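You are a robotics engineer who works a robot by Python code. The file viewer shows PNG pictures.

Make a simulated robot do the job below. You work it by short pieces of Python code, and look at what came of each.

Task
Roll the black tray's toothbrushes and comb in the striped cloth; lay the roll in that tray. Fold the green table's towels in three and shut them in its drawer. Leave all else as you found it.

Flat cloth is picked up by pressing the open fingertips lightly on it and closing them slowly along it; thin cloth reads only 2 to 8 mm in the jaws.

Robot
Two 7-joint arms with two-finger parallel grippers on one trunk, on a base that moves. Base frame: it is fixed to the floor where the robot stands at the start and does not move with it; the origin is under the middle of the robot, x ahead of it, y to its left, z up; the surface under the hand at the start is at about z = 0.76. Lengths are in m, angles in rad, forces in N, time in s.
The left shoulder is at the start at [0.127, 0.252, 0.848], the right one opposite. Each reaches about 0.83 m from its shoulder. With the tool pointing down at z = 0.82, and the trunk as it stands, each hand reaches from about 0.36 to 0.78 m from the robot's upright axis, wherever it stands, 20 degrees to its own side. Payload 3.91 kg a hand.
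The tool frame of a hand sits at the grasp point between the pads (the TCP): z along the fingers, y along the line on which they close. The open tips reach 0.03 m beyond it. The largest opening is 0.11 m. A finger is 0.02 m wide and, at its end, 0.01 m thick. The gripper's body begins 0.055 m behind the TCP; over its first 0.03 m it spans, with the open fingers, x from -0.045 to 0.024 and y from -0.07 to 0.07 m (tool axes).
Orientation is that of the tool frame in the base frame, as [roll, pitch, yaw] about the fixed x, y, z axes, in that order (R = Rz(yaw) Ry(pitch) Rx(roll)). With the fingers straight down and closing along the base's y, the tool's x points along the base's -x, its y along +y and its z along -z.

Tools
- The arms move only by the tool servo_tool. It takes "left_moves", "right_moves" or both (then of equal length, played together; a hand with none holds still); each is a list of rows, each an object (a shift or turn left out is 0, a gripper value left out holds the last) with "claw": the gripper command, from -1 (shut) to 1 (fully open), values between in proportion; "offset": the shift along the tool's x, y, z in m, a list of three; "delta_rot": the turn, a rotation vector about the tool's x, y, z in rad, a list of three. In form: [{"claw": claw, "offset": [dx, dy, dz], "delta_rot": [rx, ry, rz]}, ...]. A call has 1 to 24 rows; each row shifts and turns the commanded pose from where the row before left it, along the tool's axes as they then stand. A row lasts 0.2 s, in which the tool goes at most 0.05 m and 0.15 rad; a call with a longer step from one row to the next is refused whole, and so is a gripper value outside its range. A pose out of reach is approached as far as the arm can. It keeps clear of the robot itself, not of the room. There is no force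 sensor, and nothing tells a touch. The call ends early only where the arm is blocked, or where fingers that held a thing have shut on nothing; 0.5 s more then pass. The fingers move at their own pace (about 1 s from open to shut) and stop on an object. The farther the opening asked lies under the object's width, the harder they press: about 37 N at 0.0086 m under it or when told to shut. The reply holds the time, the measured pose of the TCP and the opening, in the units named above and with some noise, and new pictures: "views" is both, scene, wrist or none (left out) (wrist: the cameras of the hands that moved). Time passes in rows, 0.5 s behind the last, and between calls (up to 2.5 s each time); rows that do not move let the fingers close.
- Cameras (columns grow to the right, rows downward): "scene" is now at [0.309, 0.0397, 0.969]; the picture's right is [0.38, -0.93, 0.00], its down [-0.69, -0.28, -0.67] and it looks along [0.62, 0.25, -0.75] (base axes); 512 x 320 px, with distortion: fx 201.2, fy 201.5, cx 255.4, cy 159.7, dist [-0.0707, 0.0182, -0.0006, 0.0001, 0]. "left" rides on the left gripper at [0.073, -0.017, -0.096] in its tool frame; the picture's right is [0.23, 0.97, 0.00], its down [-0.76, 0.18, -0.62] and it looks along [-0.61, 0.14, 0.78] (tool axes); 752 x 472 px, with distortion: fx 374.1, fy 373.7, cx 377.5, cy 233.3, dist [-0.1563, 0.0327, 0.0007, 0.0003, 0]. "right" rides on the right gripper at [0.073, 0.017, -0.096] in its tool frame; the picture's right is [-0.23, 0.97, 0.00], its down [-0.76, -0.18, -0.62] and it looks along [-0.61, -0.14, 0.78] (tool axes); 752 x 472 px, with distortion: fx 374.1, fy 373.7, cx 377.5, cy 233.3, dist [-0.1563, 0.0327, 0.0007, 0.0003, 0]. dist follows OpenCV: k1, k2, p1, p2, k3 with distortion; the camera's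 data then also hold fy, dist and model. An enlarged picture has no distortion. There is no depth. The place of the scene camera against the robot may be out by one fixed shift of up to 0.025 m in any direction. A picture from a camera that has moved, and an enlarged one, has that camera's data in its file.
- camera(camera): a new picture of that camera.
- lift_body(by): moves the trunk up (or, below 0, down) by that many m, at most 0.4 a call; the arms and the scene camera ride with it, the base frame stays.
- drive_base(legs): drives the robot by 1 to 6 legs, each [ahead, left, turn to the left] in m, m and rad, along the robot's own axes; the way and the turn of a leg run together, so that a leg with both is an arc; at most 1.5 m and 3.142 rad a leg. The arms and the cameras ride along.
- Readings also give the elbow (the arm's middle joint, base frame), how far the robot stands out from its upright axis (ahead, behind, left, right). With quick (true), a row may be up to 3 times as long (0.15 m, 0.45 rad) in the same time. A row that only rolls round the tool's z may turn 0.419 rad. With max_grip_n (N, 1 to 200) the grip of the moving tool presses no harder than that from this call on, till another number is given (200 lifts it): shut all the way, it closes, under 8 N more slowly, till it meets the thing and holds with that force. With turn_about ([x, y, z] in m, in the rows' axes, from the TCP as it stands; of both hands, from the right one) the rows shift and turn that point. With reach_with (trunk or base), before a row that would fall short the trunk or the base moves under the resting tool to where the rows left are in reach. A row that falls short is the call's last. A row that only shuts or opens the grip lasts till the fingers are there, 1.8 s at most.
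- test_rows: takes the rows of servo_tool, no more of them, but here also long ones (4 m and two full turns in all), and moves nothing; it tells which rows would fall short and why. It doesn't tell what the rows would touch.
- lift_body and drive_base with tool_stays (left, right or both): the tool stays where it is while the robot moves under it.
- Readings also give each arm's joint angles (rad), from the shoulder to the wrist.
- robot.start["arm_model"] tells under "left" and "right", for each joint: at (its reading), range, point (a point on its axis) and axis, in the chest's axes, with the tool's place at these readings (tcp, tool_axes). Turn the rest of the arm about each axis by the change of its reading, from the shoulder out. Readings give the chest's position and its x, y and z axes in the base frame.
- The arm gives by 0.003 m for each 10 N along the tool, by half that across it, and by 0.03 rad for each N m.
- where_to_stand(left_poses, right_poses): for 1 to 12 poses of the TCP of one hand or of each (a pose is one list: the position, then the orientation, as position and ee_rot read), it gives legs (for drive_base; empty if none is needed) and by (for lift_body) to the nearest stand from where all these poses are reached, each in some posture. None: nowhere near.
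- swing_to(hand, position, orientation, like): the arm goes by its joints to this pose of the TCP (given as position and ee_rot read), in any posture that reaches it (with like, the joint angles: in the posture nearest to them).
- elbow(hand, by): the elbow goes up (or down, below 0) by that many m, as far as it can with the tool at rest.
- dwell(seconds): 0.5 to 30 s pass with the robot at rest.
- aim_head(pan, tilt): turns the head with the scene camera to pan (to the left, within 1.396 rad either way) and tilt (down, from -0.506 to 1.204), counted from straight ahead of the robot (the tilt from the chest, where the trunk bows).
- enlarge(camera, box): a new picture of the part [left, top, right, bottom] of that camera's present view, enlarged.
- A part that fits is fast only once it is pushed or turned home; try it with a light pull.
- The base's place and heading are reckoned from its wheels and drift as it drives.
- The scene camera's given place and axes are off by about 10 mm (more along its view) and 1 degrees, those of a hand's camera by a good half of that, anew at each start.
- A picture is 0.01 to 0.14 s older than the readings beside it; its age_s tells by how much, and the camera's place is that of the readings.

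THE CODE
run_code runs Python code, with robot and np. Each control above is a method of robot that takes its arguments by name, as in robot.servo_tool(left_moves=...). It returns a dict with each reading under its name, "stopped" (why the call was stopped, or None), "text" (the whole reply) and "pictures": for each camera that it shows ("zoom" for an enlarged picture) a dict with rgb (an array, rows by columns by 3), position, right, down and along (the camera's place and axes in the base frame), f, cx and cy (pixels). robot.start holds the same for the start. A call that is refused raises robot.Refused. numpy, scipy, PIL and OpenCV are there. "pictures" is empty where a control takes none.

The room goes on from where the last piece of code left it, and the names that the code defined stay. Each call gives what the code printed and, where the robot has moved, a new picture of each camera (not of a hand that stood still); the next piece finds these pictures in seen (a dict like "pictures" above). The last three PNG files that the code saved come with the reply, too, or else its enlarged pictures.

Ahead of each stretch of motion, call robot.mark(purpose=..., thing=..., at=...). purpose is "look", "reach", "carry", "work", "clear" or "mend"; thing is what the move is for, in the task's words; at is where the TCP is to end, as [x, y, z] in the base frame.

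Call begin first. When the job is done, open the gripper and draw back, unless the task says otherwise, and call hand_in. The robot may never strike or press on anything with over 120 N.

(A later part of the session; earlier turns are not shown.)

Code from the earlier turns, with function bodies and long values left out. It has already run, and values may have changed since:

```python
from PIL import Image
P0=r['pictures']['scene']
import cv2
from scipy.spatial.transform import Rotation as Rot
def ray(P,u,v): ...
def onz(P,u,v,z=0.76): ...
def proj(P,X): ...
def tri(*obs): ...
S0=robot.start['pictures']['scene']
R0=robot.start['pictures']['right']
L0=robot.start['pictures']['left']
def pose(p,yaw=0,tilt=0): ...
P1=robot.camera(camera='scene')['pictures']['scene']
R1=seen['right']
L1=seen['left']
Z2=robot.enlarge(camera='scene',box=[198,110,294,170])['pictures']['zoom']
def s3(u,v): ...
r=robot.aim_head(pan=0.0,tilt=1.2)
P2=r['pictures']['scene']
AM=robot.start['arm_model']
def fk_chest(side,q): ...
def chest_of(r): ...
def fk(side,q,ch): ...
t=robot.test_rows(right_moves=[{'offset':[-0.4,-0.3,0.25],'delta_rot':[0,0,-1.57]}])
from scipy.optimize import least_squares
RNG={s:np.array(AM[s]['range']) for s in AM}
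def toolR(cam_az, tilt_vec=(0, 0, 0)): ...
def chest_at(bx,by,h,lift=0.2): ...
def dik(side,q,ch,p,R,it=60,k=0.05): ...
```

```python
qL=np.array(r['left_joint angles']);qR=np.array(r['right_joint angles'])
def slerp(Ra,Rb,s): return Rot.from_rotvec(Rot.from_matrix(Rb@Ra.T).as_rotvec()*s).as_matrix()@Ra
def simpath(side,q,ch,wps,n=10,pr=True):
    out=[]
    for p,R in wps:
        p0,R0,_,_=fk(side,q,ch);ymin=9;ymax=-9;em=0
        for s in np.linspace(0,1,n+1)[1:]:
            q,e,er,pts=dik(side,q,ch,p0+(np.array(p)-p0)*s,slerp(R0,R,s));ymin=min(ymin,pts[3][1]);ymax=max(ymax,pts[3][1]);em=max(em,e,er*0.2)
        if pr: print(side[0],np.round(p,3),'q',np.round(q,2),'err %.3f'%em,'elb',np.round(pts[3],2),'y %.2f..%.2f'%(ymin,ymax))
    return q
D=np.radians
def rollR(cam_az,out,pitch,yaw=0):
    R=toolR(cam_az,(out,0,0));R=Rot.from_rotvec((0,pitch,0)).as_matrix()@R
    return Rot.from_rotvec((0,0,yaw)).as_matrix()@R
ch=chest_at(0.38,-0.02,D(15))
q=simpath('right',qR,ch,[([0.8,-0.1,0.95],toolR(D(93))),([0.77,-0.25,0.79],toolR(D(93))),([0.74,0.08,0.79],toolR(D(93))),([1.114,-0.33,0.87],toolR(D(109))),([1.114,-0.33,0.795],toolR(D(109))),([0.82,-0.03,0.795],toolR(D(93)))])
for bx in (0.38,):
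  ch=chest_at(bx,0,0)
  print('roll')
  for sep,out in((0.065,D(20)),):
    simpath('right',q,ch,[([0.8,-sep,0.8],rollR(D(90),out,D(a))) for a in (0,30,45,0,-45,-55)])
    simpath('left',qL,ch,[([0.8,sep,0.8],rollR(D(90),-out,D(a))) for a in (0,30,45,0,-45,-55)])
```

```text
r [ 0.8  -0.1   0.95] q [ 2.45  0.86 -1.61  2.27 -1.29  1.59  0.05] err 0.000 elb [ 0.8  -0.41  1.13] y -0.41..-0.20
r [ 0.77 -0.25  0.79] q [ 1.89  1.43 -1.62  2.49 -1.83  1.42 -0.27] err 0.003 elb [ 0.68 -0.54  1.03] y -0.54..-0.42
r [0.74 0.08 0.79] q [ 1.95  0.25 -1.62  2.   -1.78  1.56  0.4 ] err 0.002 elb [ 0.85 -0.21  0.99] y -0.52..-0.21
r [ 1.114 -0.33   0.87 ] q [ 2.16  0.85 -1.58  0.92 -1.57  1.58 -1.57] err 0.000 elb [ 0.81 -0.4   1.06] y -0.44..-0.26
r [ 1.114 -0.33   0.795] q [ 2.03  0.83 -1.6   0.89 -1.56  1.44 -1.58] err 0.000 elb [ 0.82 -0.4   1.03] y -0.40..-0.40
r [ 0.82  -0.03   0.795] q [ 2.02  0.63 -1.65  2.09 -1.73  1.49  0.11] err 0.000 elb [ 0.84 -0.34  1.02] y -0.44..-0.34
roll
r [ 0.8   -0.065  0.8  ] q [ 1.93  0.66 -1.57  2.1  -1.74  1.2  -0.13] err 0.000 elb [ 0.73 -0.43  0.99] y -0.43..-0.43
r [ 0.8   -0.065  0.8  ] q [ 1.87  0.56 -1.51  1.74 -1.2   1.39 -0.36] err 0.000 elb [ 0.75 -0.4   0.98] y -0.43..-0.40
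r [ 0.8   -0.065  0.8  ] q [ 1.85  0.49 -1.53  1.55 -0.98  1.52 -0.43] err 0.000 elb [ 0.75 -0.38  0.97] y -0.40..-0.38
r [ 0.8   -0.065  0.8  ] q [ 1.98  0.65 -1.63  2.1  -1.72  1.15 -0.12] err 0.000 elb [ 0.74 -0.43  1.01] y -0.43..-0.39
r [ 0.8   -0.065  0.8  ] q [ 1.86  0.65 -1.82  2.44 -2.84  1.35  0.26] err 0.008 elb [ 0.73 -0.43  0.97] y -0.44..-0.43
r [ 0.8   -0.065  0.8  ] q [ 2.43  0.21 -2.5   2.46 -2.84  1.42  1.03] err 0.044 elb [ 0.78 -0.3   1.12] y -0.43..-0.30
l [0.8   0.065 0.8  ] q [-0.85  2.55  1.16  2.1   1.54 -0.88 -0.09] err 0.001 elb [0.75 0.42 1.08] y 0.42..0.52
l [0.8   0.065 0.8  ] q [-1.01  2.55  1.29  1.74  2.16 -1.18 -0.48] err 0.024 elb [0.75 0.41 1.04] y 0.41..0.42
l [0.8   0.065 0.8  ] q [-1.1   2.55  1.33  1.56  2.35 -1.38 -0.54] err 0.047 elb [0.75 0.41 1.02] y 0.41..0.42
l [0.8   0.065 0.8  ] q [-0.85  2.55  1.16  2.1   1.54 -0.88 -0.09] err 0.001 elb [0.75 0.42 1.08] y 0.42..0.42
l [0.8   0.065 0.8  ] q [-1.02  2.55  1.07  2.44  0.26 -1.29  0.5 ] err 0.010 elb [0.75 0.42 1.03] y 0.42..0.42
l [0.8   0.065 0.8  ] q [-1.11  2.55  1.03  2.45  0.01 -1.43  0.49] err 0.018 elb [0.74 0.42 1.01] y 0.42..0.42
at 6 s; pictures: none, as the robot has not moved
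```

```python
ST=dict(r)
def upd(r):
    for k,v in r.items():
        if k not in('pictures','text'): ST[k]=v
    return r
def cur(s): return np.array(ST[s+'_position'],float),Rot.from_euler('xyz',ST[s+'_ee_rot']).as_matrix()
def eul(R): return [float(a) for a in Rot.from_matrix(R).as_euler('xyz')]
def ang(Ra,Rb): return np.linalg.norm(Rot.from_matrix(Ra.T@Rb).as_rotvec())
def claw_of(w): return float(np.clip(w/0.055-1,-1,1))
def rows_from(start,samples):
    p,R=start;rows=[]
    for pn,Rn,w in samples:
        row={'offset':[float(a) for a in R.T@(np.array(pn)-p)],'delta_rot':[float(a) for a in Rot.from_matrix(R.T@Rn).as_rotvec()]}
        if w is not None: row['claw']=claw_of(w)
        rows.append(row);p,R=np.array(pn,float),Rn
    return rows
def ease(n,k=0.6):
    t=np.arange(1,n+1)/n; return (1-k)*t+k*(3*t*t-2*t**3)
def line(a,b,n,w=None,k=0.0):
    (p0,R0),(p1,R1)=a[:2],b[:2];p0=np.array(p0,float);p1=np.array(p1,float)
    ws=[None]*n if w is None else (list(np.linspace(w[0],w[1],n+1)[1:]) if isinstance(w,tuple) else [w]*n)
    return [(p0+(p1-p0)*s,slerp(R0,R1,s),ww) for s,ww in zip(ease(n,k),ws)]
def bez(a,b,d0,d1,n=None,w=None,k=0.6,v=0.042,av=0.13,rot=(0,1)):
    # cubic from a to b, leaving along d0 and arriving from d1
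    (p0,R0),(p1,R1)=a[:2],b[:2];p0=np.array(p0,float);p1=np.array(p1,float)
    t=np.linspace(0,1,201)[:,None];C=(1-t)**3*p0+3*(1-t)**2*t*(p0+d0)+3*(1-t)*t*t*(p1+d1)+t**3*p1
    L=np.r_[0,np.cumsum(np.linalg.norm(np.diff(C,axis=0),axis=1))]
    if n is None: n=int(np.ceil((1+k/2)*max(L[-1]/v,ang(R0,R1)/av/(rot[1]-rot[0]),1)))
    out=[]
    for s in ease(n,k):
        p=np.array([np.interp(s*L[-1],L,C[:,i]) for i in range(3)])
        out.append((p,slerp(R0,R1,np.clip((s-rot[0])/(rot[1]-rot[0]),0,1)),w))
    return out
def hold(a,n,w=None): return [(np.array(a[0],float),a[1],w)]*n
def pad(L,Rr):
    n=max(len(L),len(Rr));f=lambda S:S+[(S[-1][0],S[-1][1],None)]*(n-len(S))
    return f(L),f(Rr)
CMD={}
def brief(sides=('left','right')):
    for s in sides:
        p,R=cur(s);print(' ',s[0],p,'z',np.round(R[:,2],2),'open %.4f'%ST[s+'_opening'],'q',np.round(ST[s+'_joint angles'],2),'elb',np.round(ST[s+'_elbow'],2))
def go(left=None,right=None,start=None,test=False,quiet=False,**kw):
    if left and right: left,right=pad(left,right)
    S={k:v for k,v in(('left',left),('right',right)) if v}
    st={s:((start or {}).get(s) or cur(s)) for s in S}
    rows={s:rows_from(st[s],S[s]) for s in S};n=len(next(iter(rows.values())))
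    if test:
        k=int(np.ceil(n/24))
        if k>1: rows={s:rows_from(st[s],S[s][::-1][::k][::-1]) for s in S}
        t=robot.test_rows(**{s+'_moves':rows[s] for s in S});print(t['text']);return t
    parts=int(np.ceil(n/24));m=int(np.ceil(n/parts))
    for i in range(0,n,m):
        r=upd(robot.servo_tool(**{s+'_moves':rows[s][i:i+m] for s in S},**kw))
        if r['stopped']: print('STOPPED',r['stopped']);break
    for s in S: CMD[s]=(np.array(S[s][-1][0],float),S[s][-1][1])
    if not quiet:
        print('t',ST['t']);brief(list(S))
    return r
def arc_leg(x,y,h):
    x0,y0,h0=ST['robot x, y, heading'];d=Rot.from_euler('z',-h0).as_matrix()[:2,:2]@np.array([x-x0,y-y0]);th=h-h0
    if abs(th)>1e-4:
        V=np.array([[np.sin(th),-(1-np.cos(th))],[1-np.cos(th),np.sin(th)]])/th;d=np.linalg.solve(V,d)
    return [float(d[0]),float(d[1]),float(th)]
def cam(n): return robot.camera(camera=n)['pictures'][n]
def zoom(n,box): return robot.enlarge(camera=n,box=[int(b) for b in box])['pictures']['zoom']
def save(P,name='a.png',k=2,pts=None):
    im=cv2.resize(np.ascontiguousarray(P['rgb']),None,fx=k,fy=k,interpolation=cv2.INTER_CUBIC)
    if pts is not None:
        for u,v in proj(P,pts): cv2.circle(im,(int((u+.5)*k),int((v+.5)*k)),3,(255,255,0),-1)
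    Image.fromarray(im).save(name)
ch0=chest_of(ST)
pL=np.array([0.45,0.17,1.08]);RL=toolR(D(-90))
q,e,er,pts=dik('left',[2.3,0.7,-1.6,2.0,-1.5,1.5,0],ch0,pL,RL);print(q,e,er,pts[3])
for s in np.linspace(0,1,9):
    p,R,pts,_=fk('left',qL+(q-qL)*s,ch0);print(p,R[:,2],pts[3])
qLr=q
```

```text
[ 2.574   0.6769 -1.4477  1.8322 -1.1293  1.8489 -0.3312] 6.505839103411491e-06 2.840205818511565e-05 [0.3294 0.4372 1.1732]
[0.4186 0.3857 1.0782] [ 0.0059  0.0001 -1.    ] [0.1389 0.5169 1.248 ]
[0.4957 0.4733 1.1055] [ 0.5936  0.0379 -0.8038] [0.0929 0.5528 1.1984]
[0.5447 0.5248 1.1575] [ 0.9334  0.0513 -0.3551] [0.0782 0.5758 1.1361]
[0.5661 0.5068 1.2139] [ 0.985  -0.1036  0.138 ] [0.0967 0.5848 1.0774]
[0.5564 0.415  1.2552] [ 0.7603 -0.4472  0.4711] [0.1428 0.5795 1.0374]
[0.511  0.2815 1.2547] [ 0.3222 -0.8353  0.4456] [0.2041 0.5604 1.0269]
[0.4515 0.1683 1.1951] [-0.1194 -0.9927 -0.0159] [0.2652 0.5289 1.0497]
[0.4252 0.1306 1.1088] [-0.2562 -0.6935 -0.6734] [0.3108 0.4871 1.1018]
[0.45 0.17 1.08] [ 0. -0. -1.] [0.3294 0.4372 1.1732]
at 6 s; pictures: none, as the robot has not moved
```

```python
GP=np.array([[x,y,z] for x in(-0.012,0.012) for y in(-0.068,0.068) for z in(0.03,-0.055)]+[[x,y,z] for x in(-0.045,0.03) for y in(-0.075,0.075) for z in(-0.055,-0.12)]+[[0.1,y,z] for y in(-0.04,0.04) for z in(-0.08,-0.14)])
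def clr(qa,qb):
    m=9;dev=0;pa=fk('left',qa,ch0)[0];pb=fk('left',qb,ch0)[0]
    for s in np.linspace(0,1,41):
        p,R,pts,_=fk('left',qa+(qb-qa)*s,ch0);G=GP@R.T+p
        d=np.hypot(np.maximum(0.475-G[:,0],0),np.maximum(0.595-G[:,1],0)).min();m=min(m,d)
        t=np.clip((p-pa)@(pb-pa)/np.sum((pb-pa)**2),0,1);dev=max(dev,np.linalg.norm(p-pa-t*(pb-pa)))
    return round(m,3),round(dev,3)
for pl,az in (([0.45,0.17,1.08],-90),([0.40,0.17,1.05],-90),([0.38,0.2,1.05],-90),([0.38,0.15,1.02],-90),([0.38,0.2,1.05],-140)):
  for q0 in ([2.3,0.7,-1.6,2.0,-1.5,1.5,0],[2.3,1.3,-1.0,2.0,-1.0,1.5,0],[1.8,1.0,-1.2,2.0,-1.5,1.5,0]):
    q,e,er,pts=dik('left',q0,ch0,np.array(pl),toolR(D(az)));print(pl,az,np.round(q,2),np.round(pts[3],2),clr(qL,q))
```

```text
[0.45, 0.17, 1.08] -90 [ 2.57  0.68 -1.45  1.83 -1.13  1.85 -0.33] [0.33 0.44 1.17] (np.float64(0.0), np.float64(0.235))
[0.45, 0.17, 1.08] -90 [ 2.42  0.65 -1.25  1.83 -1.2   1.97 -0.28] [0.35 0.43 1.14] (np.float64(0.0), np.float64(0.237))
[0.45, 0.17, 1.08] -90 [ 2.41  0.65 -1.24  1.83 -1.21  1.98 -0.27] [0.35 0.43 1.14] (np.float64(0.0), np.float64(0.238))
[0.4, 0.17, 1.05] -90 [ 2.55  0.75 -1.43  2.06 -1.1   1.78 -0.19] [0.32 0.46 1.16] (np.float64(0.013), np.float64(0.209))
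[0.4, 0.17, 1.05] -90 [ 2.38  0.72 -1.23  2.06 -1.16  1.91 -0.13] [0.34 0.45 1.13] (np.float64(0.02), np.float64(0.212))
[0.4, 0.17, 1.05] -90 [ 2.3   0.7  -1.14  2.06 -1.18  1.97 -0.1 ] [0.35 0.44 1.11] (np.float64(0.024), np.float64(0.213))
[0.38, 0.2, 1.05] -90 [ 2.57  0.86 -1.42  2.15 -1.07  1.8  -0.2 ] [0.3  0.48 1.16] (np.float64(0.022), np.float64(0.209))
[0.38, 0.2, 1.05] -90 [ 2.38  0.83 -1.2   2.15 -1.11  1.92 -0.14] [0.31 0.48 1.12] (np.float64(0.031), np.float64(0.211))
[0.38, 0.2, 1.05] -90 [ 2.3   0.8  -1.1   2.15 -1.13  1.98 -0.11] [0.32 0.47 1.11] (np.float64(0.034), np.float64(0.212))
[0.38, 0.15, 1.02] -90 [ 2.51  0.72 -1.45  2.16 -1.13  1.71 -0.08] [0.33 0.45 1.15] (np.float64(0.022), np.float64(0.203))
[0.38, 0.15, 1.02] -90 [ 2.34  0.69 -1.26  2.16 -1.18  1.84 -0.02] [0.35 0.44 1.12] (np.float64(0.029), np.float64(0.2))
[0.38, 0.15, 1.02] -90 [ 2.24  0.66 -1.14  2.16 -1.21  1.92  0.01] [0.35 0.44 1.09] (np.float64(0.033), np.float64(0.199))
[0.38, 0.2, 1.05] -140 [ 2.52  0.85 -1.36  2.15 -1.08  1.83 -1.06] [0.3  0.48 1.15] (np.float64(0.014), np.float64(0.21))
[0.38, 0.2, 1.05] -140 [ 2.32  0.81 -1.12  2.15 -1.13  1.97 -0.98] [0.32 0.47 1.11] (np.float64(0.024), np.float64(0.212))
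[0.38, 0.2, 1.05] -140 [ 2.3   0.8  -1.11  2.15 -1.13  1.98 -0.98] [0.32 0.47 1.11] (np.float64(0.025), np.float64(0.212))
at 6 s; pictures: none, as the robot has not moved
```

```python
robot.mark(purpose='reach',thing='striped cloth',at=[0.46,-0.17,1.05])
Lp=line(cur('left'),([0.39,0.2,1.05],cur('left')[1]),14,k=0.6)
Rp=line(cur('right'),([0.46,-0.17,1.05],toolR(D(85))),16,k=0.6)
go(Lp,Rp,test=True)
go(Lp,Rp)
qL=np.array(ST['left_joint angles']);ch0=chest_of(ST)
for pl,az in (([0.45,0.17,1.05],-90),([0.42,0.19,1.03],-90),([0.40,0.17,1.03],-90)):
  for q0 in ([2.3,0.7,-1.6,2.0,-1.5,1.5,0],[2.3,1.3,-1.0,2.0,-1.0,1.5,0]):
    q,e,er,pts=dik('left',q0,ch0,np.array(pl),toolR(D(az)));print(pl,az,np.round(q,2),np.round(pts[3],2),clr(qL,q))
```

```text
every row is in reach
t 9.5
  l [0.3901 0.2008 1.0499] z [ 0.01 -0.   -1.  ] open 0.1100 q [ 0.06  2.4   0.94  2.12  2.29 -1.39  1.08] elb [0.22 0.46 1.27]
  r [ 0.4597 -0.1706  1.0499] z [-0.  0. -1.] open 0.1100 q [ 2.63  0.69 -1.62  1.86 -1.13  1.72 -0.3 ] elb [ 0.32 -0.44  1.18]
[0.45, 0.17, 1.05] -90 [ 2.53  0.7  -1.47  1.89 -1.17  1.8  -0.32] [0.33 0.44 1.16] (np.float64(0.067), np.float64(0.331))
[0.45, 0.17, 1.05] -90 [ 2.37  0.67 -1.27  1.89 -1.25  1.92 -0.27] [0.35 0.44 1.12] (np.float64(0.074), np.float64(0.33))
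[0.42, 0.19, 1.03] -90 [ 2.51  0.8  -1.47  2.05 -1.17  1.77 -0.27] [0.31 0.47 1.15] (np.float64(0.09), np.float64(0.306))
[0.42, 0.19, 1.03] -90 [ 2.32  0.77 -1.24  2.05 -1.23  1.9  -0.22] [0.33 0.46 1.11] (np.float64(0.099), np.float64(0.304))
[0.4, 0.17, 1.03] -90 [ 2.52  0.76 -1.45  2.1  -1.14  1.75 -0.18] [0.32 0.46 1.15] (np.float64(0.103), np.float64(0.298))
[0.4, 0.17, 1.03] -90 [ 2.34  0.74 -1.25  2.1  -1.2   1.88 -0.12] [0.34 0.45 1.12] (np.float64(0.111), np.float64(0.296))
at 10 s; pictures: scene, right, left
```

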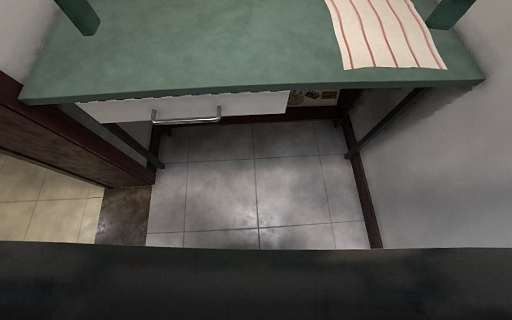

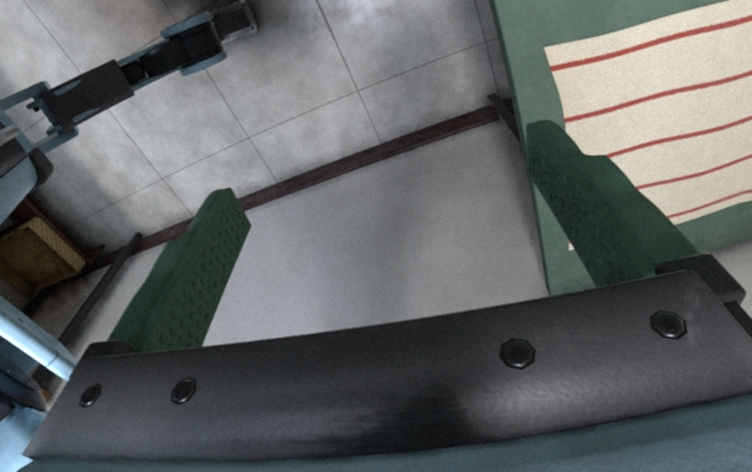

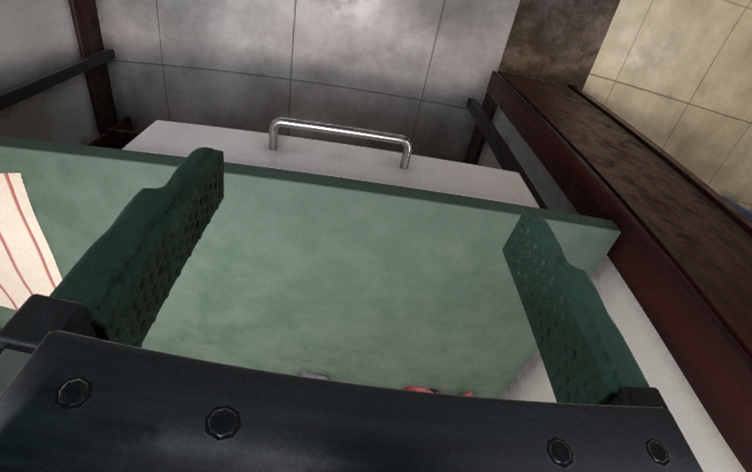

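```python
R2=seen['right'];L2=seen['left'];P3=seen['scene']
def ony(P,u,v,y):
    o,d=ray(P,u,v);return o+d*(y-o[1])/d[1]
for uv in [(252,18),(218,40),(125,80),(45,110),(40,160)]: print(uv,ony(R2,*uv,-0.03))
print('cloth nl',tri((R2,544,47),(R1,230,114),(R0,150,209)), tri((R2,544,47),(L2,20,173)))
print('handle root',tri((L2,406,167),(L1,281,112),(L0,234,189)),tri((L2,274,149),(L1,154,98),(L0,56,168)))
print('table NL',tri((L2,621,231),(L1,509,171)))
q,e,er,pts=dik('left',[2.3,0.7,-1.6,2.0,-1.5,1.5,0],ch0,np.array([0.42,0.19,1.03]),toolR(D(-90)))
robot.mark(purpose='reach',thing='striped cloth',at=[0.42,0.19,1.03])
try:
    r=upd(robot.swing_to(hand='left',position=[0.42,0.19,1.03],orientation=eul(toolR(D(-90))),like=[float(a) for a in q]));print(r['stopped'],ST['t']);brief()
except robot.Refused as e: print(e)
```

```text
(252, 18) [ 2.1085 -0.03    6.0273]
(218, 40) [ 1.5348 -0.03    3.5312]
(125, 80) [ 3.6721 -0.03    5.3939]
(45, 110) [-3.6196 -0.03   -2.6974]
(40, 160) [ 1.2971 -0.03    1.8076]
cloth nl (array([ 0.6077, -0.2147,  0.7714]), [0.0055, 0.0016, 0.0041]) (array([ 0.6072, -0.2073,  0.7908]), [0.0008, 0.0008])
handle root (array([0.5554, 0.2805, 0.6807]), [0.0005, 0.0014, 0.0011]) (array([0.5681, 0.0979, 0.6831]), [0.0015, 0.0031, 0.0018])
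table NL (array([0.5317, 0.5849, 0.7602]), [0.0001, 0.0001])
None 15.8
  l [0.4198 0.19   1.0304] z [ 0.  0. -1.] open 0.1100 q [ 2.58  0.8  -1.55  2.05 -1.14  1.72 -0.29] elb [0.31 0.47 1.16]
  r [ 0.4595 -0.1701  1.0503] z [-0.  0. -1.] open 0.1100 q [ 2.63  0.69 -1.62  1.85 -1.13  1.72 -0.3 ] elb [ 0.32 -0.44  1.18]
at 16 s; pictures: scene, left
```

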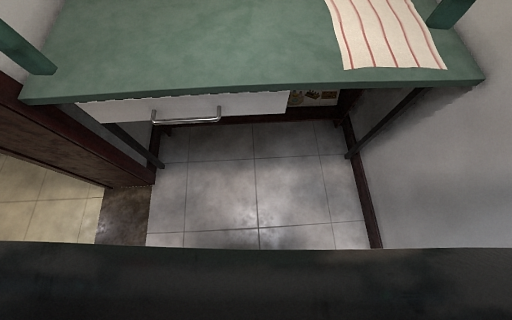

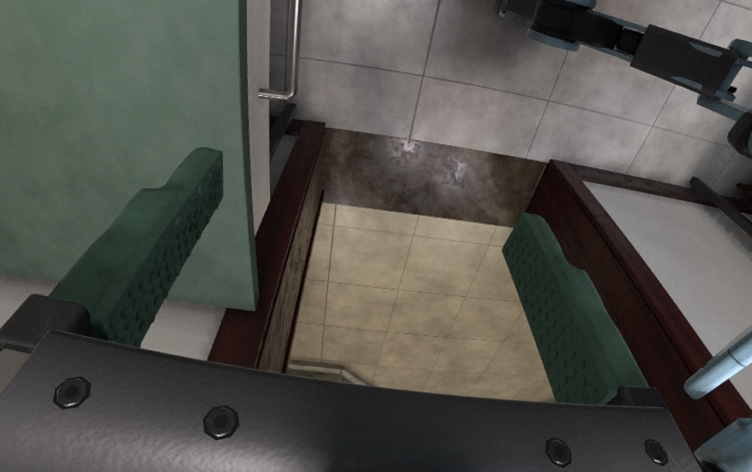

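```python
L3=seen['left']
for P,n,uvs in((L3,'L',[(500,12),(532,25),(635,55),(700,90),(738,130)]),(R2,'R',[(255,18),(222,40),(128,80),(70,120),(48,165)])):
    for uv in uvs: print(n,uv,[np.round(onz(P,*uv,z),2) for z in(0,0.4,0.6,0.76)])
print('handle bar',tri((L3,292,94),(L2,407,143),(L1,279,82)),'root',tri((L3,259,93),(L2,406,167),(L1,281,112)))
print('table NL',tri((L3,254,310),(L2,621,231),(L1,509,171)))
```

```text
L (500, 12) [array([0.08, 0.15, 0.  ]), array([0.21, 0.14, 0.4 ]), array([0.27, 0.13, 0.6 ]), array([0.32, 0.13, 0.76])]
L (532, 25) [array([-0.02,  0.16,  0.  ]), array([0.14, 0.15, 0.4 ]), array([0.22, 0.14, 0.6 ]), array([0.29, 0.13, 0.76])]
L (635, 55) [array([-0.37,  0.14,  0.  ]), array([-0.08,  0.13,  0.4 ]), array([0.06, 0.13, 0.6 ]), array([0.17, 0.12, 0.76])]
L (700, 90) [array([-0.67,  0.16,  0.  ]), array([-0.27,  0.14,  0.4 ]), array([-0.08,  0.14,  0.6 ]), array([0.08, 0.13, 0.76])]
L (738, 130) [array([-0.92,  0.23,  0.  ]), array([-0.44,  0.19,  0.4 ]), array([-0.2 ,  0.17,  0.6 ]), array([-0.01,  0.15,  0.76])]
R (255, 18) [array([ 0.11, -0.12,  0.  ]), array([ 0.24, -0.11,  0.4 ]), array([ 0.3 , -0.11,  0.6 ]), array([ 0.36, -0.11,  0.76])]
R (222, 40) [array([-0.01, -0.14,  0.  ]), array([ 0.16, -0.12,  0.4 ]), array([ 0.25, -0.12,  0.6 ]), array([ 0.32, -0.11,  0.76])]
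R (128, 80) [array([-0.37, -0.12,  0.  ]), array([-0.07, -0.11,  0.4 ]), array([ 0.08, -0.11,  0.6 ]), array([ 0.2 , -0.11,  0.76])]
R (70, 120) [array([-0.67, -0.15,  0.  ]), array([-0.27, -0.13,  0.4 ]), array([-0.07, -0.12,  0.6 ]), array([ 0.09, -0.12,  0.76])]
R (48, 165) [array([-0.91, -0.25,  0.  ]), array([-0.42, -0.2 ,  0.4 ]), array([-0.18, -0.17,  0.6 ]), array([ 0.01, -0.15,  0.76])]
handle bar (array([0.5086, 0.2732, 0.6937]), [0.0059, 0.0069, 0.0045]) root (array([0.5472, 0.281 , 0.6916]), [0.0052, 0.0039, 0.0043])
table NL (array([0.5215, 0.573 , 0.7758]), [0.0046, 0.004, 0.004])
at 16 s; pictures: none, as the robot has not moved
```

```python
robot.mark(purpose='reach',thing='striped cloth and black tray',at=[0.88,-0.12,1.05])
leg=arc_leg(0.395,-0.03,D(10));print(leg)
r=upd(robot.drive_base(legs=[leg]));print(r['text'])
r=upd(robot.aim_head(pan=-0.6,tilt=0.9));P4=r['pictures']['scene'];save(P4,k=3)
```

```text
[0.3884105883123342, -0.06452757372603907, 0.17253292519943295]
t: 18.6
left_position: [0.7733, 0.2256, 1.0301]
left_ee_rot: [-3.142, 0.0, -1.403]
left_opening: 0.11
left_joint angles: [2.58, 0.805, -1.553, 2.047, -1.145, 1.723, -0.291]
left_elbow: [0.6148, 0.4841, 1.1609]
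right_position: [0.8718, -0.123, 1.05]
right_ee_rot: [-3.138, 0.0, 1.651]
right_opening: 0.11
right_joint angles: [2.634, 0.688, -1.618, 1.854, -1.129, 1.717, -0.297]
right_elbow: [0.781, -0.4121, 1.1829]
trunk travel left (down, up): [-0.316, 0.198]
robot x, y, heading: [0.393, -0.0319, 0.17]
stands out: [0.53, 0.31, 0.54, 0.5]
chest position: [0.451, -0.0207, 1.0647]
chest axes: [[0.8295, 0.1387, -0.5411], [-0.1649, 0.9863, 0.0], [0.5337, 0.0893, 0.841]]
head pan, tilt: [0.002, 1.199]
at 20 s; pictures: scene, right, left, a.png
```

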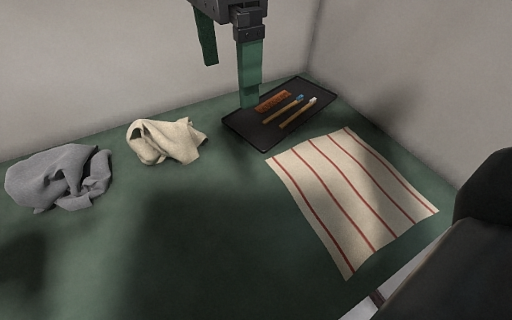

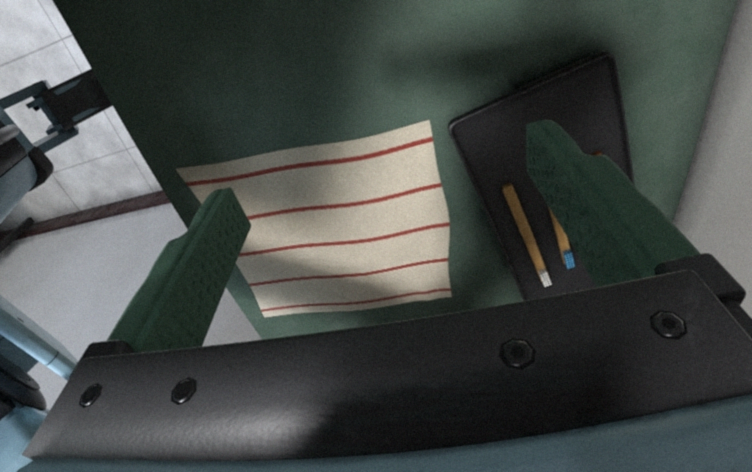

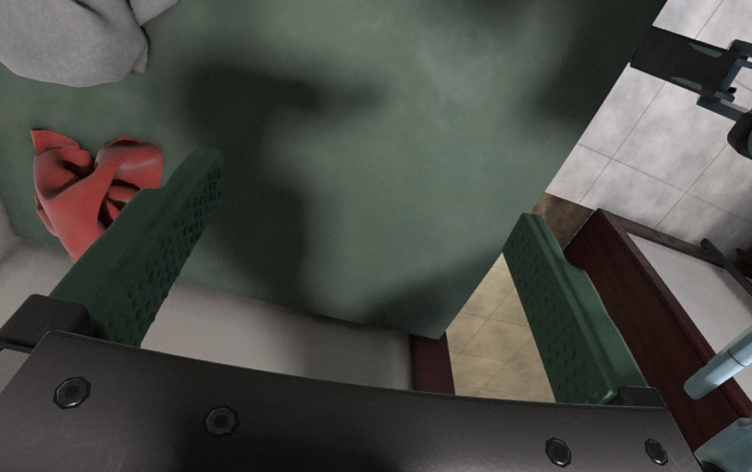

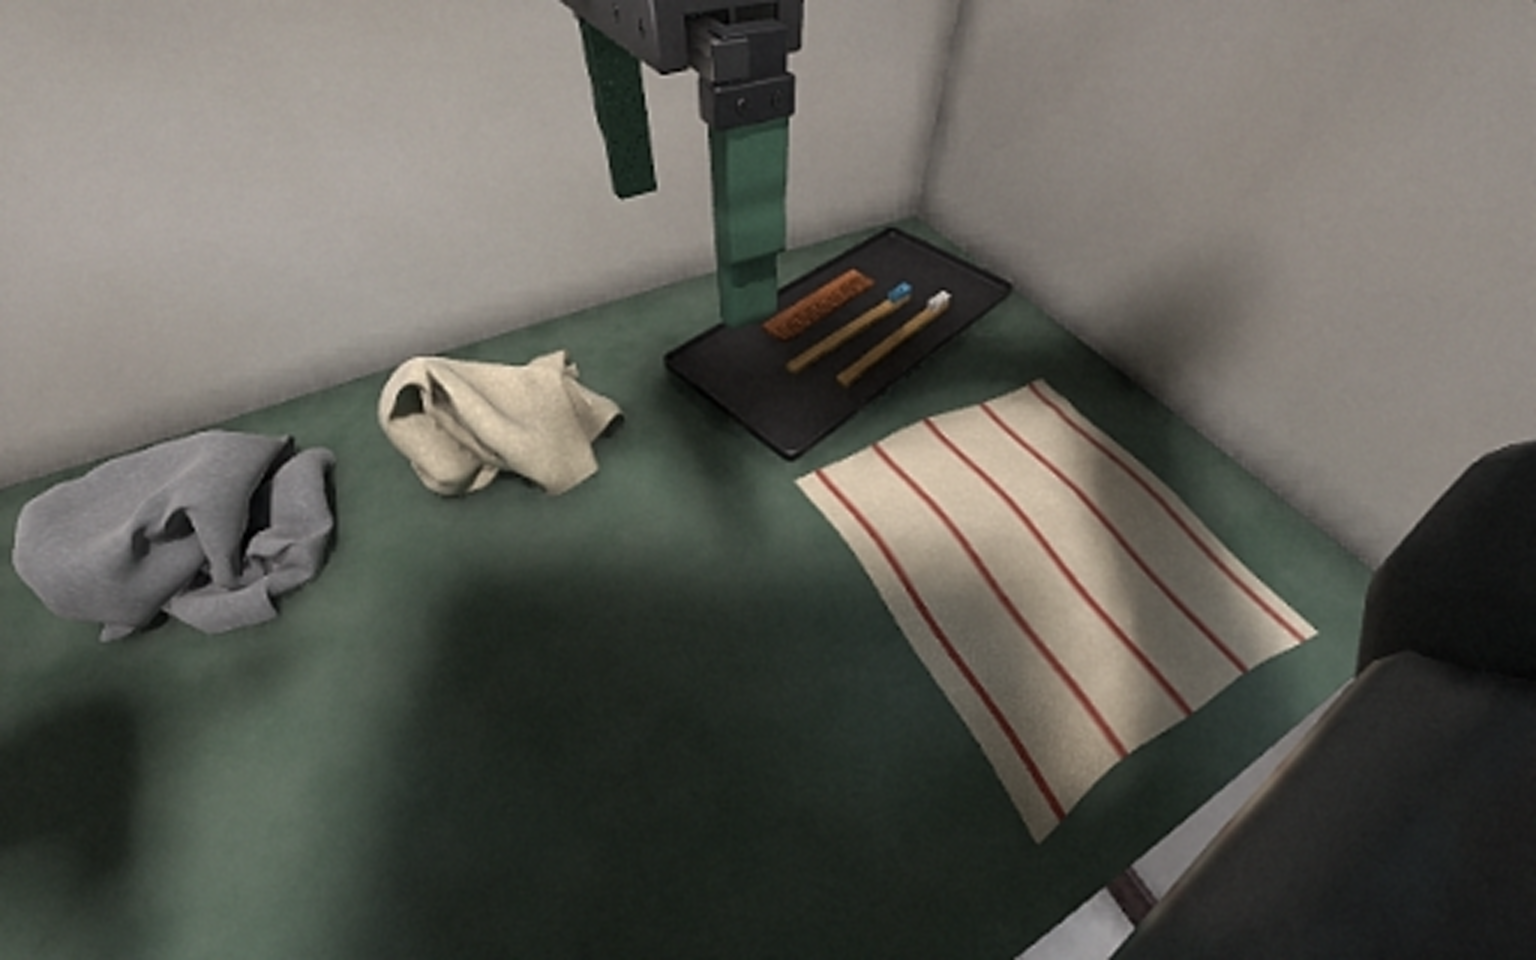

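```python
R3=seen['right'];L4=seen['left']
NOM={'left':np.array([0.073,-0.017,-0.096]),'right':np.array([0.073,0.017,-0.096])}
def camR(P): return np.stack([P['right'],P['down'],P['along']],1)
# camera in tool frame (nominal), from the start readings
CT={}
for s in('left','right'):
    p=np.array(robot.start[s+'_position']);R=Rot.from_euler('xyz',robot.start[s+'_ee_rot']).as_matrix();P=robot.start['pictures'][s]
    CT[s]=(R.T@(P['position']-p),R.T@camR(P));print(s,CT[s][0])
def tool_of(P,s):
    R=camR(P)@CT[s][1].T;return P['position']-R@CT[s][0],R
def corr(P,dr,dt,shift=np.zeros(3),base=None):
    Q=dict(P);C=camR(P);C2=C@Rot.from_rotvec(dr).as_matrix();pos=P['position']+C@dt+shift
    if base is not None:
        Rz=Rot.from_euler('z',base[2]).as_matrix();c=np.array([0.39,-0.03,0]);pos=Rz@(pos-c)+c+np.array([base[0],base[1],0]);C2=Rz@C2
    Q['position']=pos;Q['right'],Q['down'],Q['along']=C2.T;return Q
OBS=[]
def add(P,kind,st,**f):
    for n,uv in f.items(): OBS.append((P,kind,st,n,np.array(uv,float)))
add(S0,'scene',0,tNL=(55,80),HL=(186,139),HR=(273,162),fl=(450,71))
add(P0,'scene',0,nl=s3(843,519),nr=s3(1126,434),fr=s3(906,328),fl=s3(688,363),tNR=s3(1228,432),HR=s3(300,862))
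add(P1,'scene',0,nl=s3(787,672),nr=s3(1012,585),fl=s3(681,506),fr=s3(863,459),tNR=s3(1090,577),HR=s3(436,917))
add(P2,'scene',0,nl=s3(1033,210),nr=s3(1344,208),tNL=s3(53,296),tNR=s3(1457,237),HL=s3(462,331),HR=s3(657,321))
add(P4,'scene',1,nl=s3(1038,844),nr=s3(1319,633),fl=s3(794,481),fr=s3(1041,379))
add(R0,'right',0,nl=(150,209));add(R1,'right',0,nl=(230,114),nr=(69,179),fl=(321,287),tNR=(17,178));add(R2,'right',0,nl=(544,47))
add(R3,'right',1,nl=(176,170),nr=(264,317),fl=(430,120),fr=(451,297))
add(L0,'left',0,HL=(234,188),HR=(56,167));add(L1,'left',0,HL=(281,111),HR=(154,97),tNL=(509,171));add(L2,'left',0,HL=(406,166),HR=(274,148),tNL=(621,231),nl=(20,173))
add(L3,'left',0,HL=(260,93),tNL=(254,310));add(L4,'left',1,tNL=(440,338))
TIPS=[]
for P,H,a,b,st in((S0,R0,(351,59),(478,83),0),(P0,R0,s3(305,508),s3(637,449),0),(P1,R1,s3(358,466),s3(612,423),0),(P4,R3,s3(635,191),s3(748,316),1)):
    p,R=tool_of(H,'right');TIPS+=[(P,p+R@[0,0.06,0.03],a),(P,p+R@[0,-0.06,0.03],b)]
for s,P in(('right',R3),('left',L4)):
    p,R=tool_of(P,s);print(s,proj(P,[p+R@[x,y,0.03] for y in(-0.055,0.055) for x in(0.01,-0.01)]))
names=['nl','nr','fl','fr','tNL','tNR','HL','HR']
X0=np.array([[.61,-.22,.76],[.63,-.51,.76],[.92,-.21,.76],[.93,-.5,.76],[.53,.59,.76],[.6,-.6,.76],[.55,.28,.68],[.56,.1,.68]])
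def unpack(x): return dict(scene=(x[0:3],x[3:6],x[6:9]),right=(x[9:12],x[12:15],np.zeros(3)),left=(x[15:18],x[18:21],np.zeros(3))),x[21:24],x[24],x[25:].reshape(-1,3)
def res(x):
    c,b,zt,X=unpack(x);o=[]
    for P,k,st,n,uv in OBS:
        Q=corr(P,*c[k],base=b if st else None);Xn=X[names.index(n)];d=np.linalg.norm(Xn-Q['position'])
        sg=0.7 if k=='scene' else np.hypot(1.2,374*0.002/d)
        o+=list((proj(Q,Xn)[0]-uv)/sg)
    for P,T,uv in TIPS: o+=list((proj(corr(P,*c['scene']),T)[0]-uv)/2.0)
    o+=list(x[0:3]/0.012)+list(x[3:6]/0.008)+list(x[6:9]/0.014)+list(x[9:12]/0.007)+list(x[12:15]/0.004)+list(x[15:18]/0.007)+list(x[18:21]/0.004)+list(b/[0.01,0.01,0.015])+[(zt-0.76)/0.005]
    o+=list((X[:4,2]-zt-0.002)/0.001)+list((X[4:6,2]-zt)/0.001)+[(X[6,2]-X[7,2])/0.001]
    return np.array(o)
sol=least_squares(res,np.r_[np.zeros(24),0.76,X0.ravel()],loss='soft_l1');CAL,b,zt,X=unpack(sol.x)
print(CAL,b,zt);print(dict(zip(names,np.round(X,4))));print('rms',np.sqrt(np.mean(sol.fun**2)))
print('sd zt',np.sqrt(np.linalg.inv(sol.jac.T@sol.jac)[24,24]))
for i,(P,k,st,n,uv) in enumerate(OBS):
    e=sol.fun[2*i:2*i+2]
    if np.abs(e).max()>1.8: print(k,n,uv,e)
z=zoom('right',[170,160,290,260]);z=zoom('right',[490,100,610,200])
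```

```text
left [ 0.0726 -0.0169 -0.0957]
right [ 0.0732  0.0172 -0.0958]
right [[238.9677 190.1918]
 [258.961  228.3378]
 [518.5806 132.041 ]
 [519.3133 178.4393]]
left [[235.9093 130.7395]
 [235.1649 177.315 ]
 [516.3321 189.2032]
 [496.2406 227.5345]]
{'scene': (array([ 0.0014,  0.0044, -0.0105]), array([0.0016, 0.0001, 0.0129]), array([ 0.0074,  0.0003, -0.011 ])), 'right': (array([ 0.0004, -0.003 , -0.0016]), array([0.0009, 0.004 , 0.0037]), array([0., 0., 0.])), 'left': (array([0.0037, 0.0021, 0.0052]), array([-0.0027, -0.0077,  0.0032]), array([0., 0., 0.]))} [ 0.0047 -0.0008  0.0041] 0.7607522694314347
{'nl': array([ 0.6138, -0.2227,  0.7628]), 'nr': array([ 0.6301, -0.5046,  0.7629]), 'fl': array([ 0.9188, -0.2098,  0.7624]), 'fr': array([ 0.9355, -0.4924,  0.763 ]), 'tNL': array([0.5233, 0.5757, 0.7606]), 'tNR': array([ 0.6033, -0.5995,  0.7608]), 'HL': array([0.5454, 0.2782, 0.6789]), 'HR': array([0.5573, 0.0992, 0.6789])}
rms 0.5707376952329587
sd zt 0.001747111264153015
left HR [274. 148.] [ 1.8261 -0.4322]
left nl [ 20. 173.] [ 2.3984 -0.4843]
at 20 s; pictures: 040_zoom.png, 041_zoom.png
```

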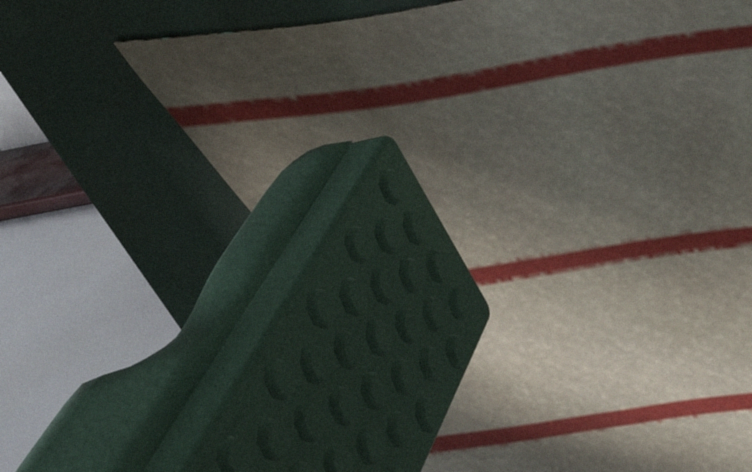

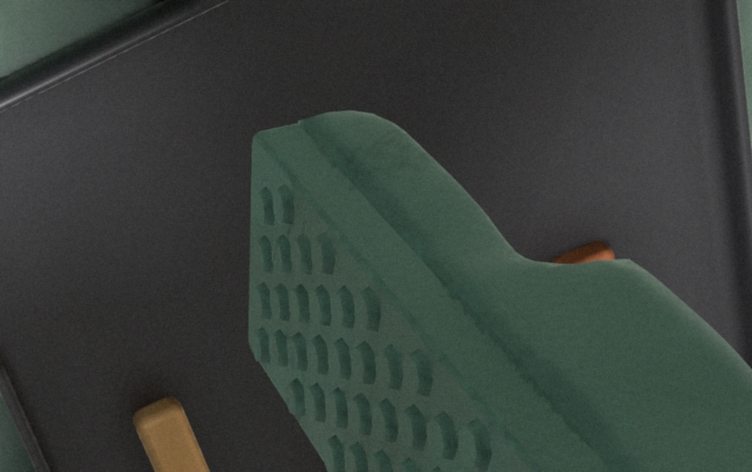

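```python
FT={'right':(R3,[(232,188.5),(251,224),(527,124),(527,168)]),'left':(L4,[(222.5,151),(223,197),(523.5,213.5),(503,250)])}
def res2(x):
    o=list(res(x[:-3]));c,b,zt,X=unpack(x[:-3]);hw,tz,hy=x[-3:]
    for s,(P,uvs) in FT.items():
        p,R=tool_of(P,s);T=[p+R@[xx,y,tz] for y in(-hy,hy) for xx in(hw,-hw)]
        o+=list(((proj(corr(P,*c[s]),T)-np.array(uvs))/1.2).ravel())
    return np.array(o+[(hw-0.01)/0.001,(tz-0.03)/0.0007,(hy-0.055)/0.0007])
sol=least_squares(res2,np.r_[sol.x,0.01,0.03,0.055],loss='soft_l1');CAL,b,zt,X=unpack(sol.x[:-3])
print(CAL,b,zt,sol.x[-3:]);print(dict(zip(names,np.round(X,4))));print('rms',np.sqrt(np.mean(sol.fun**2)),sol.fun[-19:])
def fix(P,k):
    dr,dt,sh=CAL[k];h=ST['robot x, y, heading'][2]
    return corr(P,dr,dt,Rot.from_euler('z',h).as_matrix()@sh)
def cam(n): return fix(robot.camera(camera=n)['pictures'][n],n)
def zoom(n,box): return fix(robot.enlarge(camera=n,box=[int(b) for b in box])['pictures']['zoom'],n)
ZT=0.761
A=fix(R3,'right');B=fix(P4,'scene')
for n,a,bb in (('nl',(176,170),(1038,844)),('nr',(264,317),(1319,633)),('fl',(430,120),(794,481)),('fr',(451,297),(1041,379))): print(n,onz(A,*a,ZT+.002),onz(B,*s3(*bb),ZT+.002))
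Z4=zoom('scene',[215,70,343,155]);Z5=zoom('right',[440,120,680,310])
```

```text
{'scene': (array([ 0.0003,  0.0048, -0.0106]), array([ 0.0005, -0.0005,  0.0128]), array([ 0.0069, -0.0004, -0.0116])), 'right': (array([-0.0036, -0.004 ,  0.0008]), array([0.0008, 0.0015, 0.0047]), array([0., 0., 0.])), 'left': (array([ 0.0046, -0.0015,  0.0008]), array([ 0.0009, -0.0083,  0.0062]), array([0., 0., 0.]))} [ 0.0039 -0.0005  0.0041] 0.760712960729956 [0.0094 0.0297 0.0564]
{'nl': array([ 0.6131, -0.222 ,  0.7627]), 'nr': array([ 0.629 , -0.5034,  0.7629]), 'fl': array([ 0.9175, -0.2093,  0.7622]), 'fr': array([ 0.9339, -0.4914,  0.763 ]), 'tNL': array([0.5218, 0.5739, 0.7606]), 'tNR': array([ 0.6023, -0.5982,  0.7608]), 'HL': array([0.5461, 0.2799, 0.6763]), 'HR': array([0.5586, 0.1003, 0.6762])}
rms 0.639635971891194 [-0.3586 -1.6327  0.3164 -0.4975 -0.1285  0.1574  0.1422  1.3954 -0.017   1.5372  0.0689  0.1473 -0.0029 -0.4464  0.2695 -0.8908 -0.6413 -0.4736  2.0009]
nl [ 0.6087 -0.2222  0.763 ] [ 0.6087 -0.2208  0.763 ]
nr [ 0.6238 -0.502   0.763 ] [ 0.623  -0.5031  0.763 ]
fl [ 0.9131 -0.2102  0.763 ] [ 0.9123 -0.209   0.763 ]
fr [ 0.9267 -0.4951  0.763 ] [ 0.9282 -0.4922  0.763 ]
at 20 s; pictures: 042_zoom.png, 043_zoom.png
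```

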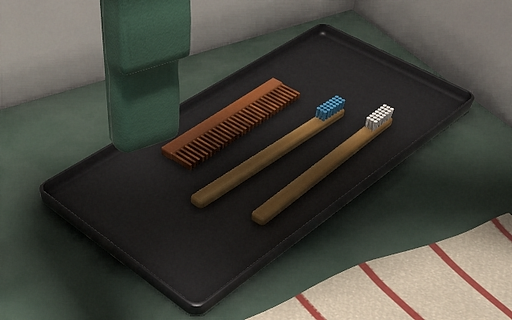

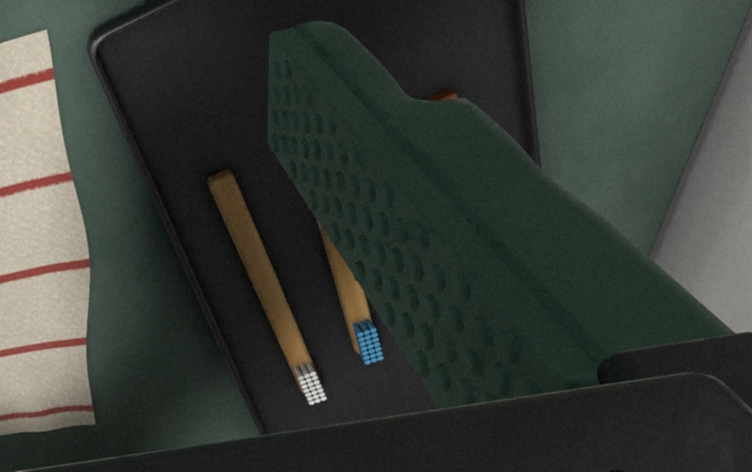

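```python
print('white handle end',tri((Z4,256,214),(Z5,220,175)))
print('white bristle top',tri((Z4,379,115),(Z5,312,388)))
print('blue bristle top',tri((Z4,331,104),(Z5,371,347)))
print('tray nl rim',tri((Z4,195,306),(Z5,91,46)))
print('comb far-left',tri((Z4,163,149),(Z5,452,92)))
for n,uv in dict(w0=(256,214),w0a=(251,212),w0b=(262,218),w1=(386,123),b0=(196,198),b1=(339,110),c00=(162,149),c01=(190,163),c10=(273,78),c11=(299,92)).items(): print(n,onz(Z4,*uv,0.773))
for n,uv in dict(nl=(195,308),fl=(39,187),fr=(322,24),nr=(475,96)).items(): print('tray',n,onz(Z4,*uv,0.775))
Z6=zoom('scene',[250,80,335,135])
```

```text
white handle end (array([ 0.9961, -0.2978,  0.7745]), [0.0009, 0.0009])
white bristle top (array([ 1.061 , -0.4575,  0.7807]), [0.0019, 0.0019])
blue bristle top (array([ 1.0915, -0.4272,  0.7805]), [0.0014, 0.0014])
tray nl rim (array([ 0.9316, -0.2155,  0.7742]), [0.0008, 0.0008])
comb far-left (array([ 1.1086, -0.2704,  0.7664]), [0.0002, 0.0002])
w0 [ 0.9981 -0.2999  0.773 ]
w0a [ 1.0017 -0.2974  0.773 ]
w0b [ 0.9922 -0.3019  0.773 ]
w1 [ 1.0553 -0.4617  0.773 ]
b0 [ 1.0337 -0.2653  0.773 ]
b1 [ 1.0885 -0.4342  0.773 ]
c00 [ 1.1013 -0.2663  0.773 ]
c01 [ 1.075  -0.2799  0.773 ]
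c10 [ 1.1564 -0.4052  0.773 ]
c11 [ 1.127  -0.4158  0.773 ]
tray nl [ 0.9291 -0.2135  0.775 ]
tray fl [ 1.0941 -0.1555  0.775 ]
tray fr [ 1.2186 -0.4974  0.775 ]
tray nr [ 1.0546 -0.5581  0.775 ]
at 20 s; pictures: 044_zoom.png
```

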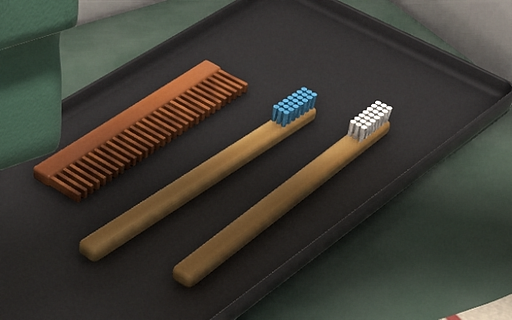

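```python
TA=D(3.7)
up=np.array([0,0,1.])
robot.mark(purpose='reach',thing='striped cloth',at=[0.762,-0.236,0.79])
RLd=toolR(D(-90)+TA)
a=([0.762,-0.236,0.805],RLd)
Lp=bez(cur('left'),a,np.array([0,-0.15,-0.03]),up*0.12,n=17)+line(a,([0.762,-0.236,0.790],RLd),3)
RC=toolR(D(90+21))
Rp=bez(cur('right'),([1.10,-0.34,0.90],RC),np.array([0.1,-0.08,0]),up*0.05,n=12,w=0.05)
go(Lp,Rp,test=True)
go(Lp,Rp)
```

```text
left hand would fall short: row 12, 13, 14, 15, 16 (row 12: the arm would meet the robot's body; short by 0.036 m and 0.0 rad; no clear posture reaches the last pose from here; it does with the base 0.0 m ahead and -0.1 to the left; with reach_with the robot looks for a place from which the rows are in reach)
t 23.6
  l [ 0.7655 -0.1275  0.9216] z [ 0. -0. -1.] open 0.1100 q [ 2.21 -0.23 -1.46  1.57 -1.51  1.67  0.17] elb [0.76 0.18 1.08]
  r [ 1.0999 -0.3392  0.8998] z [-0.  0. -1.] open 0.0502 q [ 2.26  0.74 -1.71  0.95 -1.46  1.58 -1.57] elb [ 0.8  -0.42  1.08]
at 24 s; pictures: scene, right, left
```

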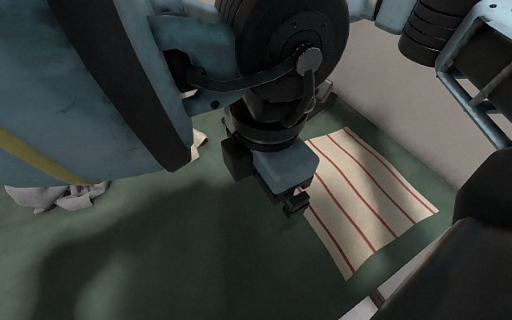

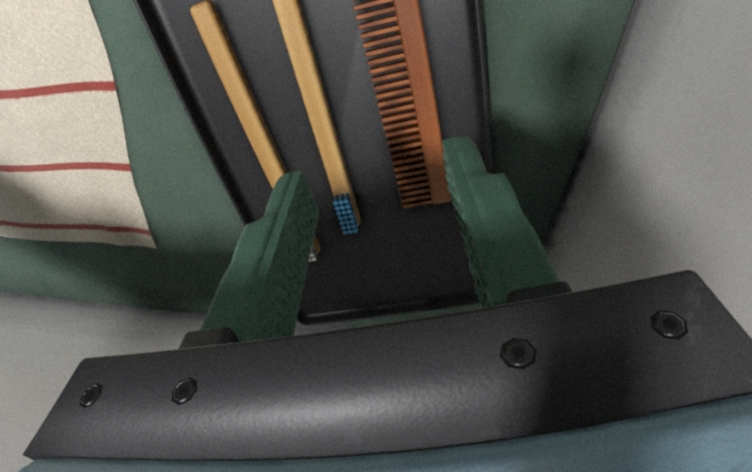

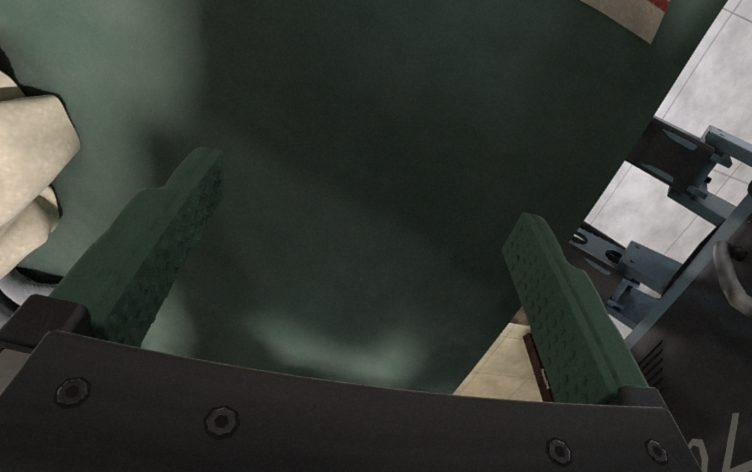

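```python
R4=fix(seen['right'],'right')
_go=go
def go(left=None,right=None,force=False,test=False,**kw):
    if left and right: left,right=pad(left,right)
    S={k:v for k,v in(('left',left),('right',right)) if v}
    st={s:((kw.get('start') or {}).get(s) or cur(s)) for s in S};n=len(next(iter(S.values())));k=int(np.ceil(n/24))
    t=robot.test_rows(**{s+'_moves':rows_from(st[s],S[s][::-1][::k][::-1]) for s in S})
    ok='fall short' not in t['text']
    if test: print(t['text']);return ok
    if not ok and not force: raise RuntimeError(t['text'])
    return _go(left,right,**kw)
def tipz(R,w=0.11):
    # how far the lowest fingertip corner lies under the TCP
    return -min((R@np.array([x,y,0.03]))[2] for x in(-0.0094,0.0094) for y in(-w/2-0.008,-w/2,w/2,w/2+0.008))
for tl in(30,40,48):
    Rd=Rot.from_euler('z',TA).as_matrix()@toolR(D(-90),(-D(tl),0,0))
    p=np.array([0.765,-0.236+0.024*np.sin(D(tl))-0.006,0.763+tipz(Rd)])
    print(tl,p,Rd[:,2]);go(line(cur('left'),(p,Rd),10)+line((p,Rd),(p+[-0.035,0.33,0],Rd),10),test=True)
```

```text
30 [ 0.765  -0.23    0.7937] [ 0.0323 -0.499  -0.866 ]
every row is in reach
40 [ 0.765  -0.2266  0.792 ] [ 0.0415 -0.6414 -0.766 ]
every row is in reach
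48 [ 0.765  -0.2242  0.7901] [ 0.048  -0.7416 -0.6691]
every row is in reach
at 24 s; pictures: scene
```

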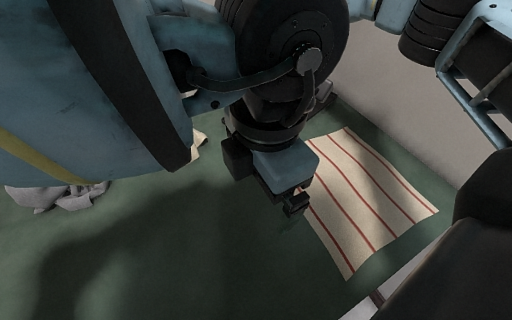

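```python
Rd=Rot.from_euler('z',TA).as_matrix()@toolR(D(-90),(-D(33),0,0))
pd=np.array([0.765,-0.226,0.763+tipz(Rd)-0.003]);print(pd)
robot.mark(purpose='reach',thing='striped cloth',at=list(pd))
a=(pd+up*0.014,Rd)
Lp=bez(cur('left'),a,np.array([0,-0.04,-0.03]),up*0.04,n=7,rot=(0,0.8))+line(a,(pd,Rd),3)
go(Lp)
print(cur('left')[0]-pd)
```

```text
[ 0.765  -0.226   0.7903]
t 26.0
  l [ 0.7647 -0.2264  0.7901] z [ 0.03 -0.54 -0.84] open 0.1100 q [ 1.83 -0.21 -1.62  1.56 -1.94  1.02  0.11] elb [0.74 0.18 0.95]
[-0.0003 -0.0004 -0.0002]
at 26 s; pictures: scene, left
```

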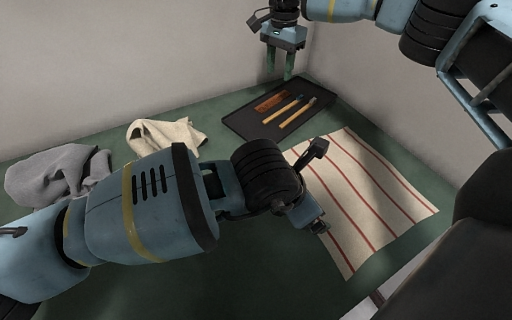

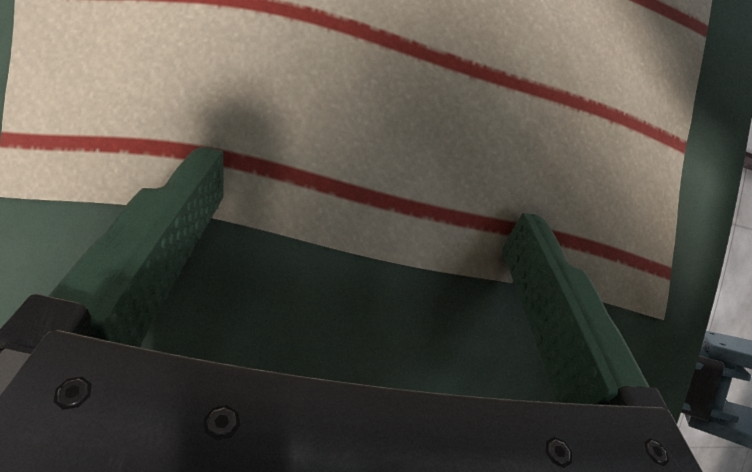

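```python
L5=fix(seen['left'],'left');P5=fix(seen['scene'],'scene')
print(tri((L5,664,319),(A,176,170)),tri((L5,664,319),(B,*s3(1038,844))),onz(L5,664,319,.763))
print(onz(L5,223,218,.763),onz(L5,503,282,.763),onz(L5,0,197,.763))
p,R=cur('left');print([p+R@[-0.0094,y,0.03] for y in(-.056,.056)])
z=zoom('left',[160,100,320,240]);z=zoom('left',[440,190,600,320])
```

```text
(array([ 0.6053, -0.2242,  0.7569]), [0.0009, 0.0009]) (array([ 0.6081, -0.2235,  0.7579]), [0.0006, 0.0006]) [ 0.6137 -0.2246  0.763 ]
[ 0.8189 -0.2238  0.763 ] [ 0.7061 -0.2247  0.763 ] [ 0.9084 -0.2108  0.763 ]
[array([ 0.821 , -0.2314,  0.7595]), array([ 0.7092, -0.2381,  0.7601])]
at 26 s; pictures: 055_zoom.png, 056_zoom.png
```

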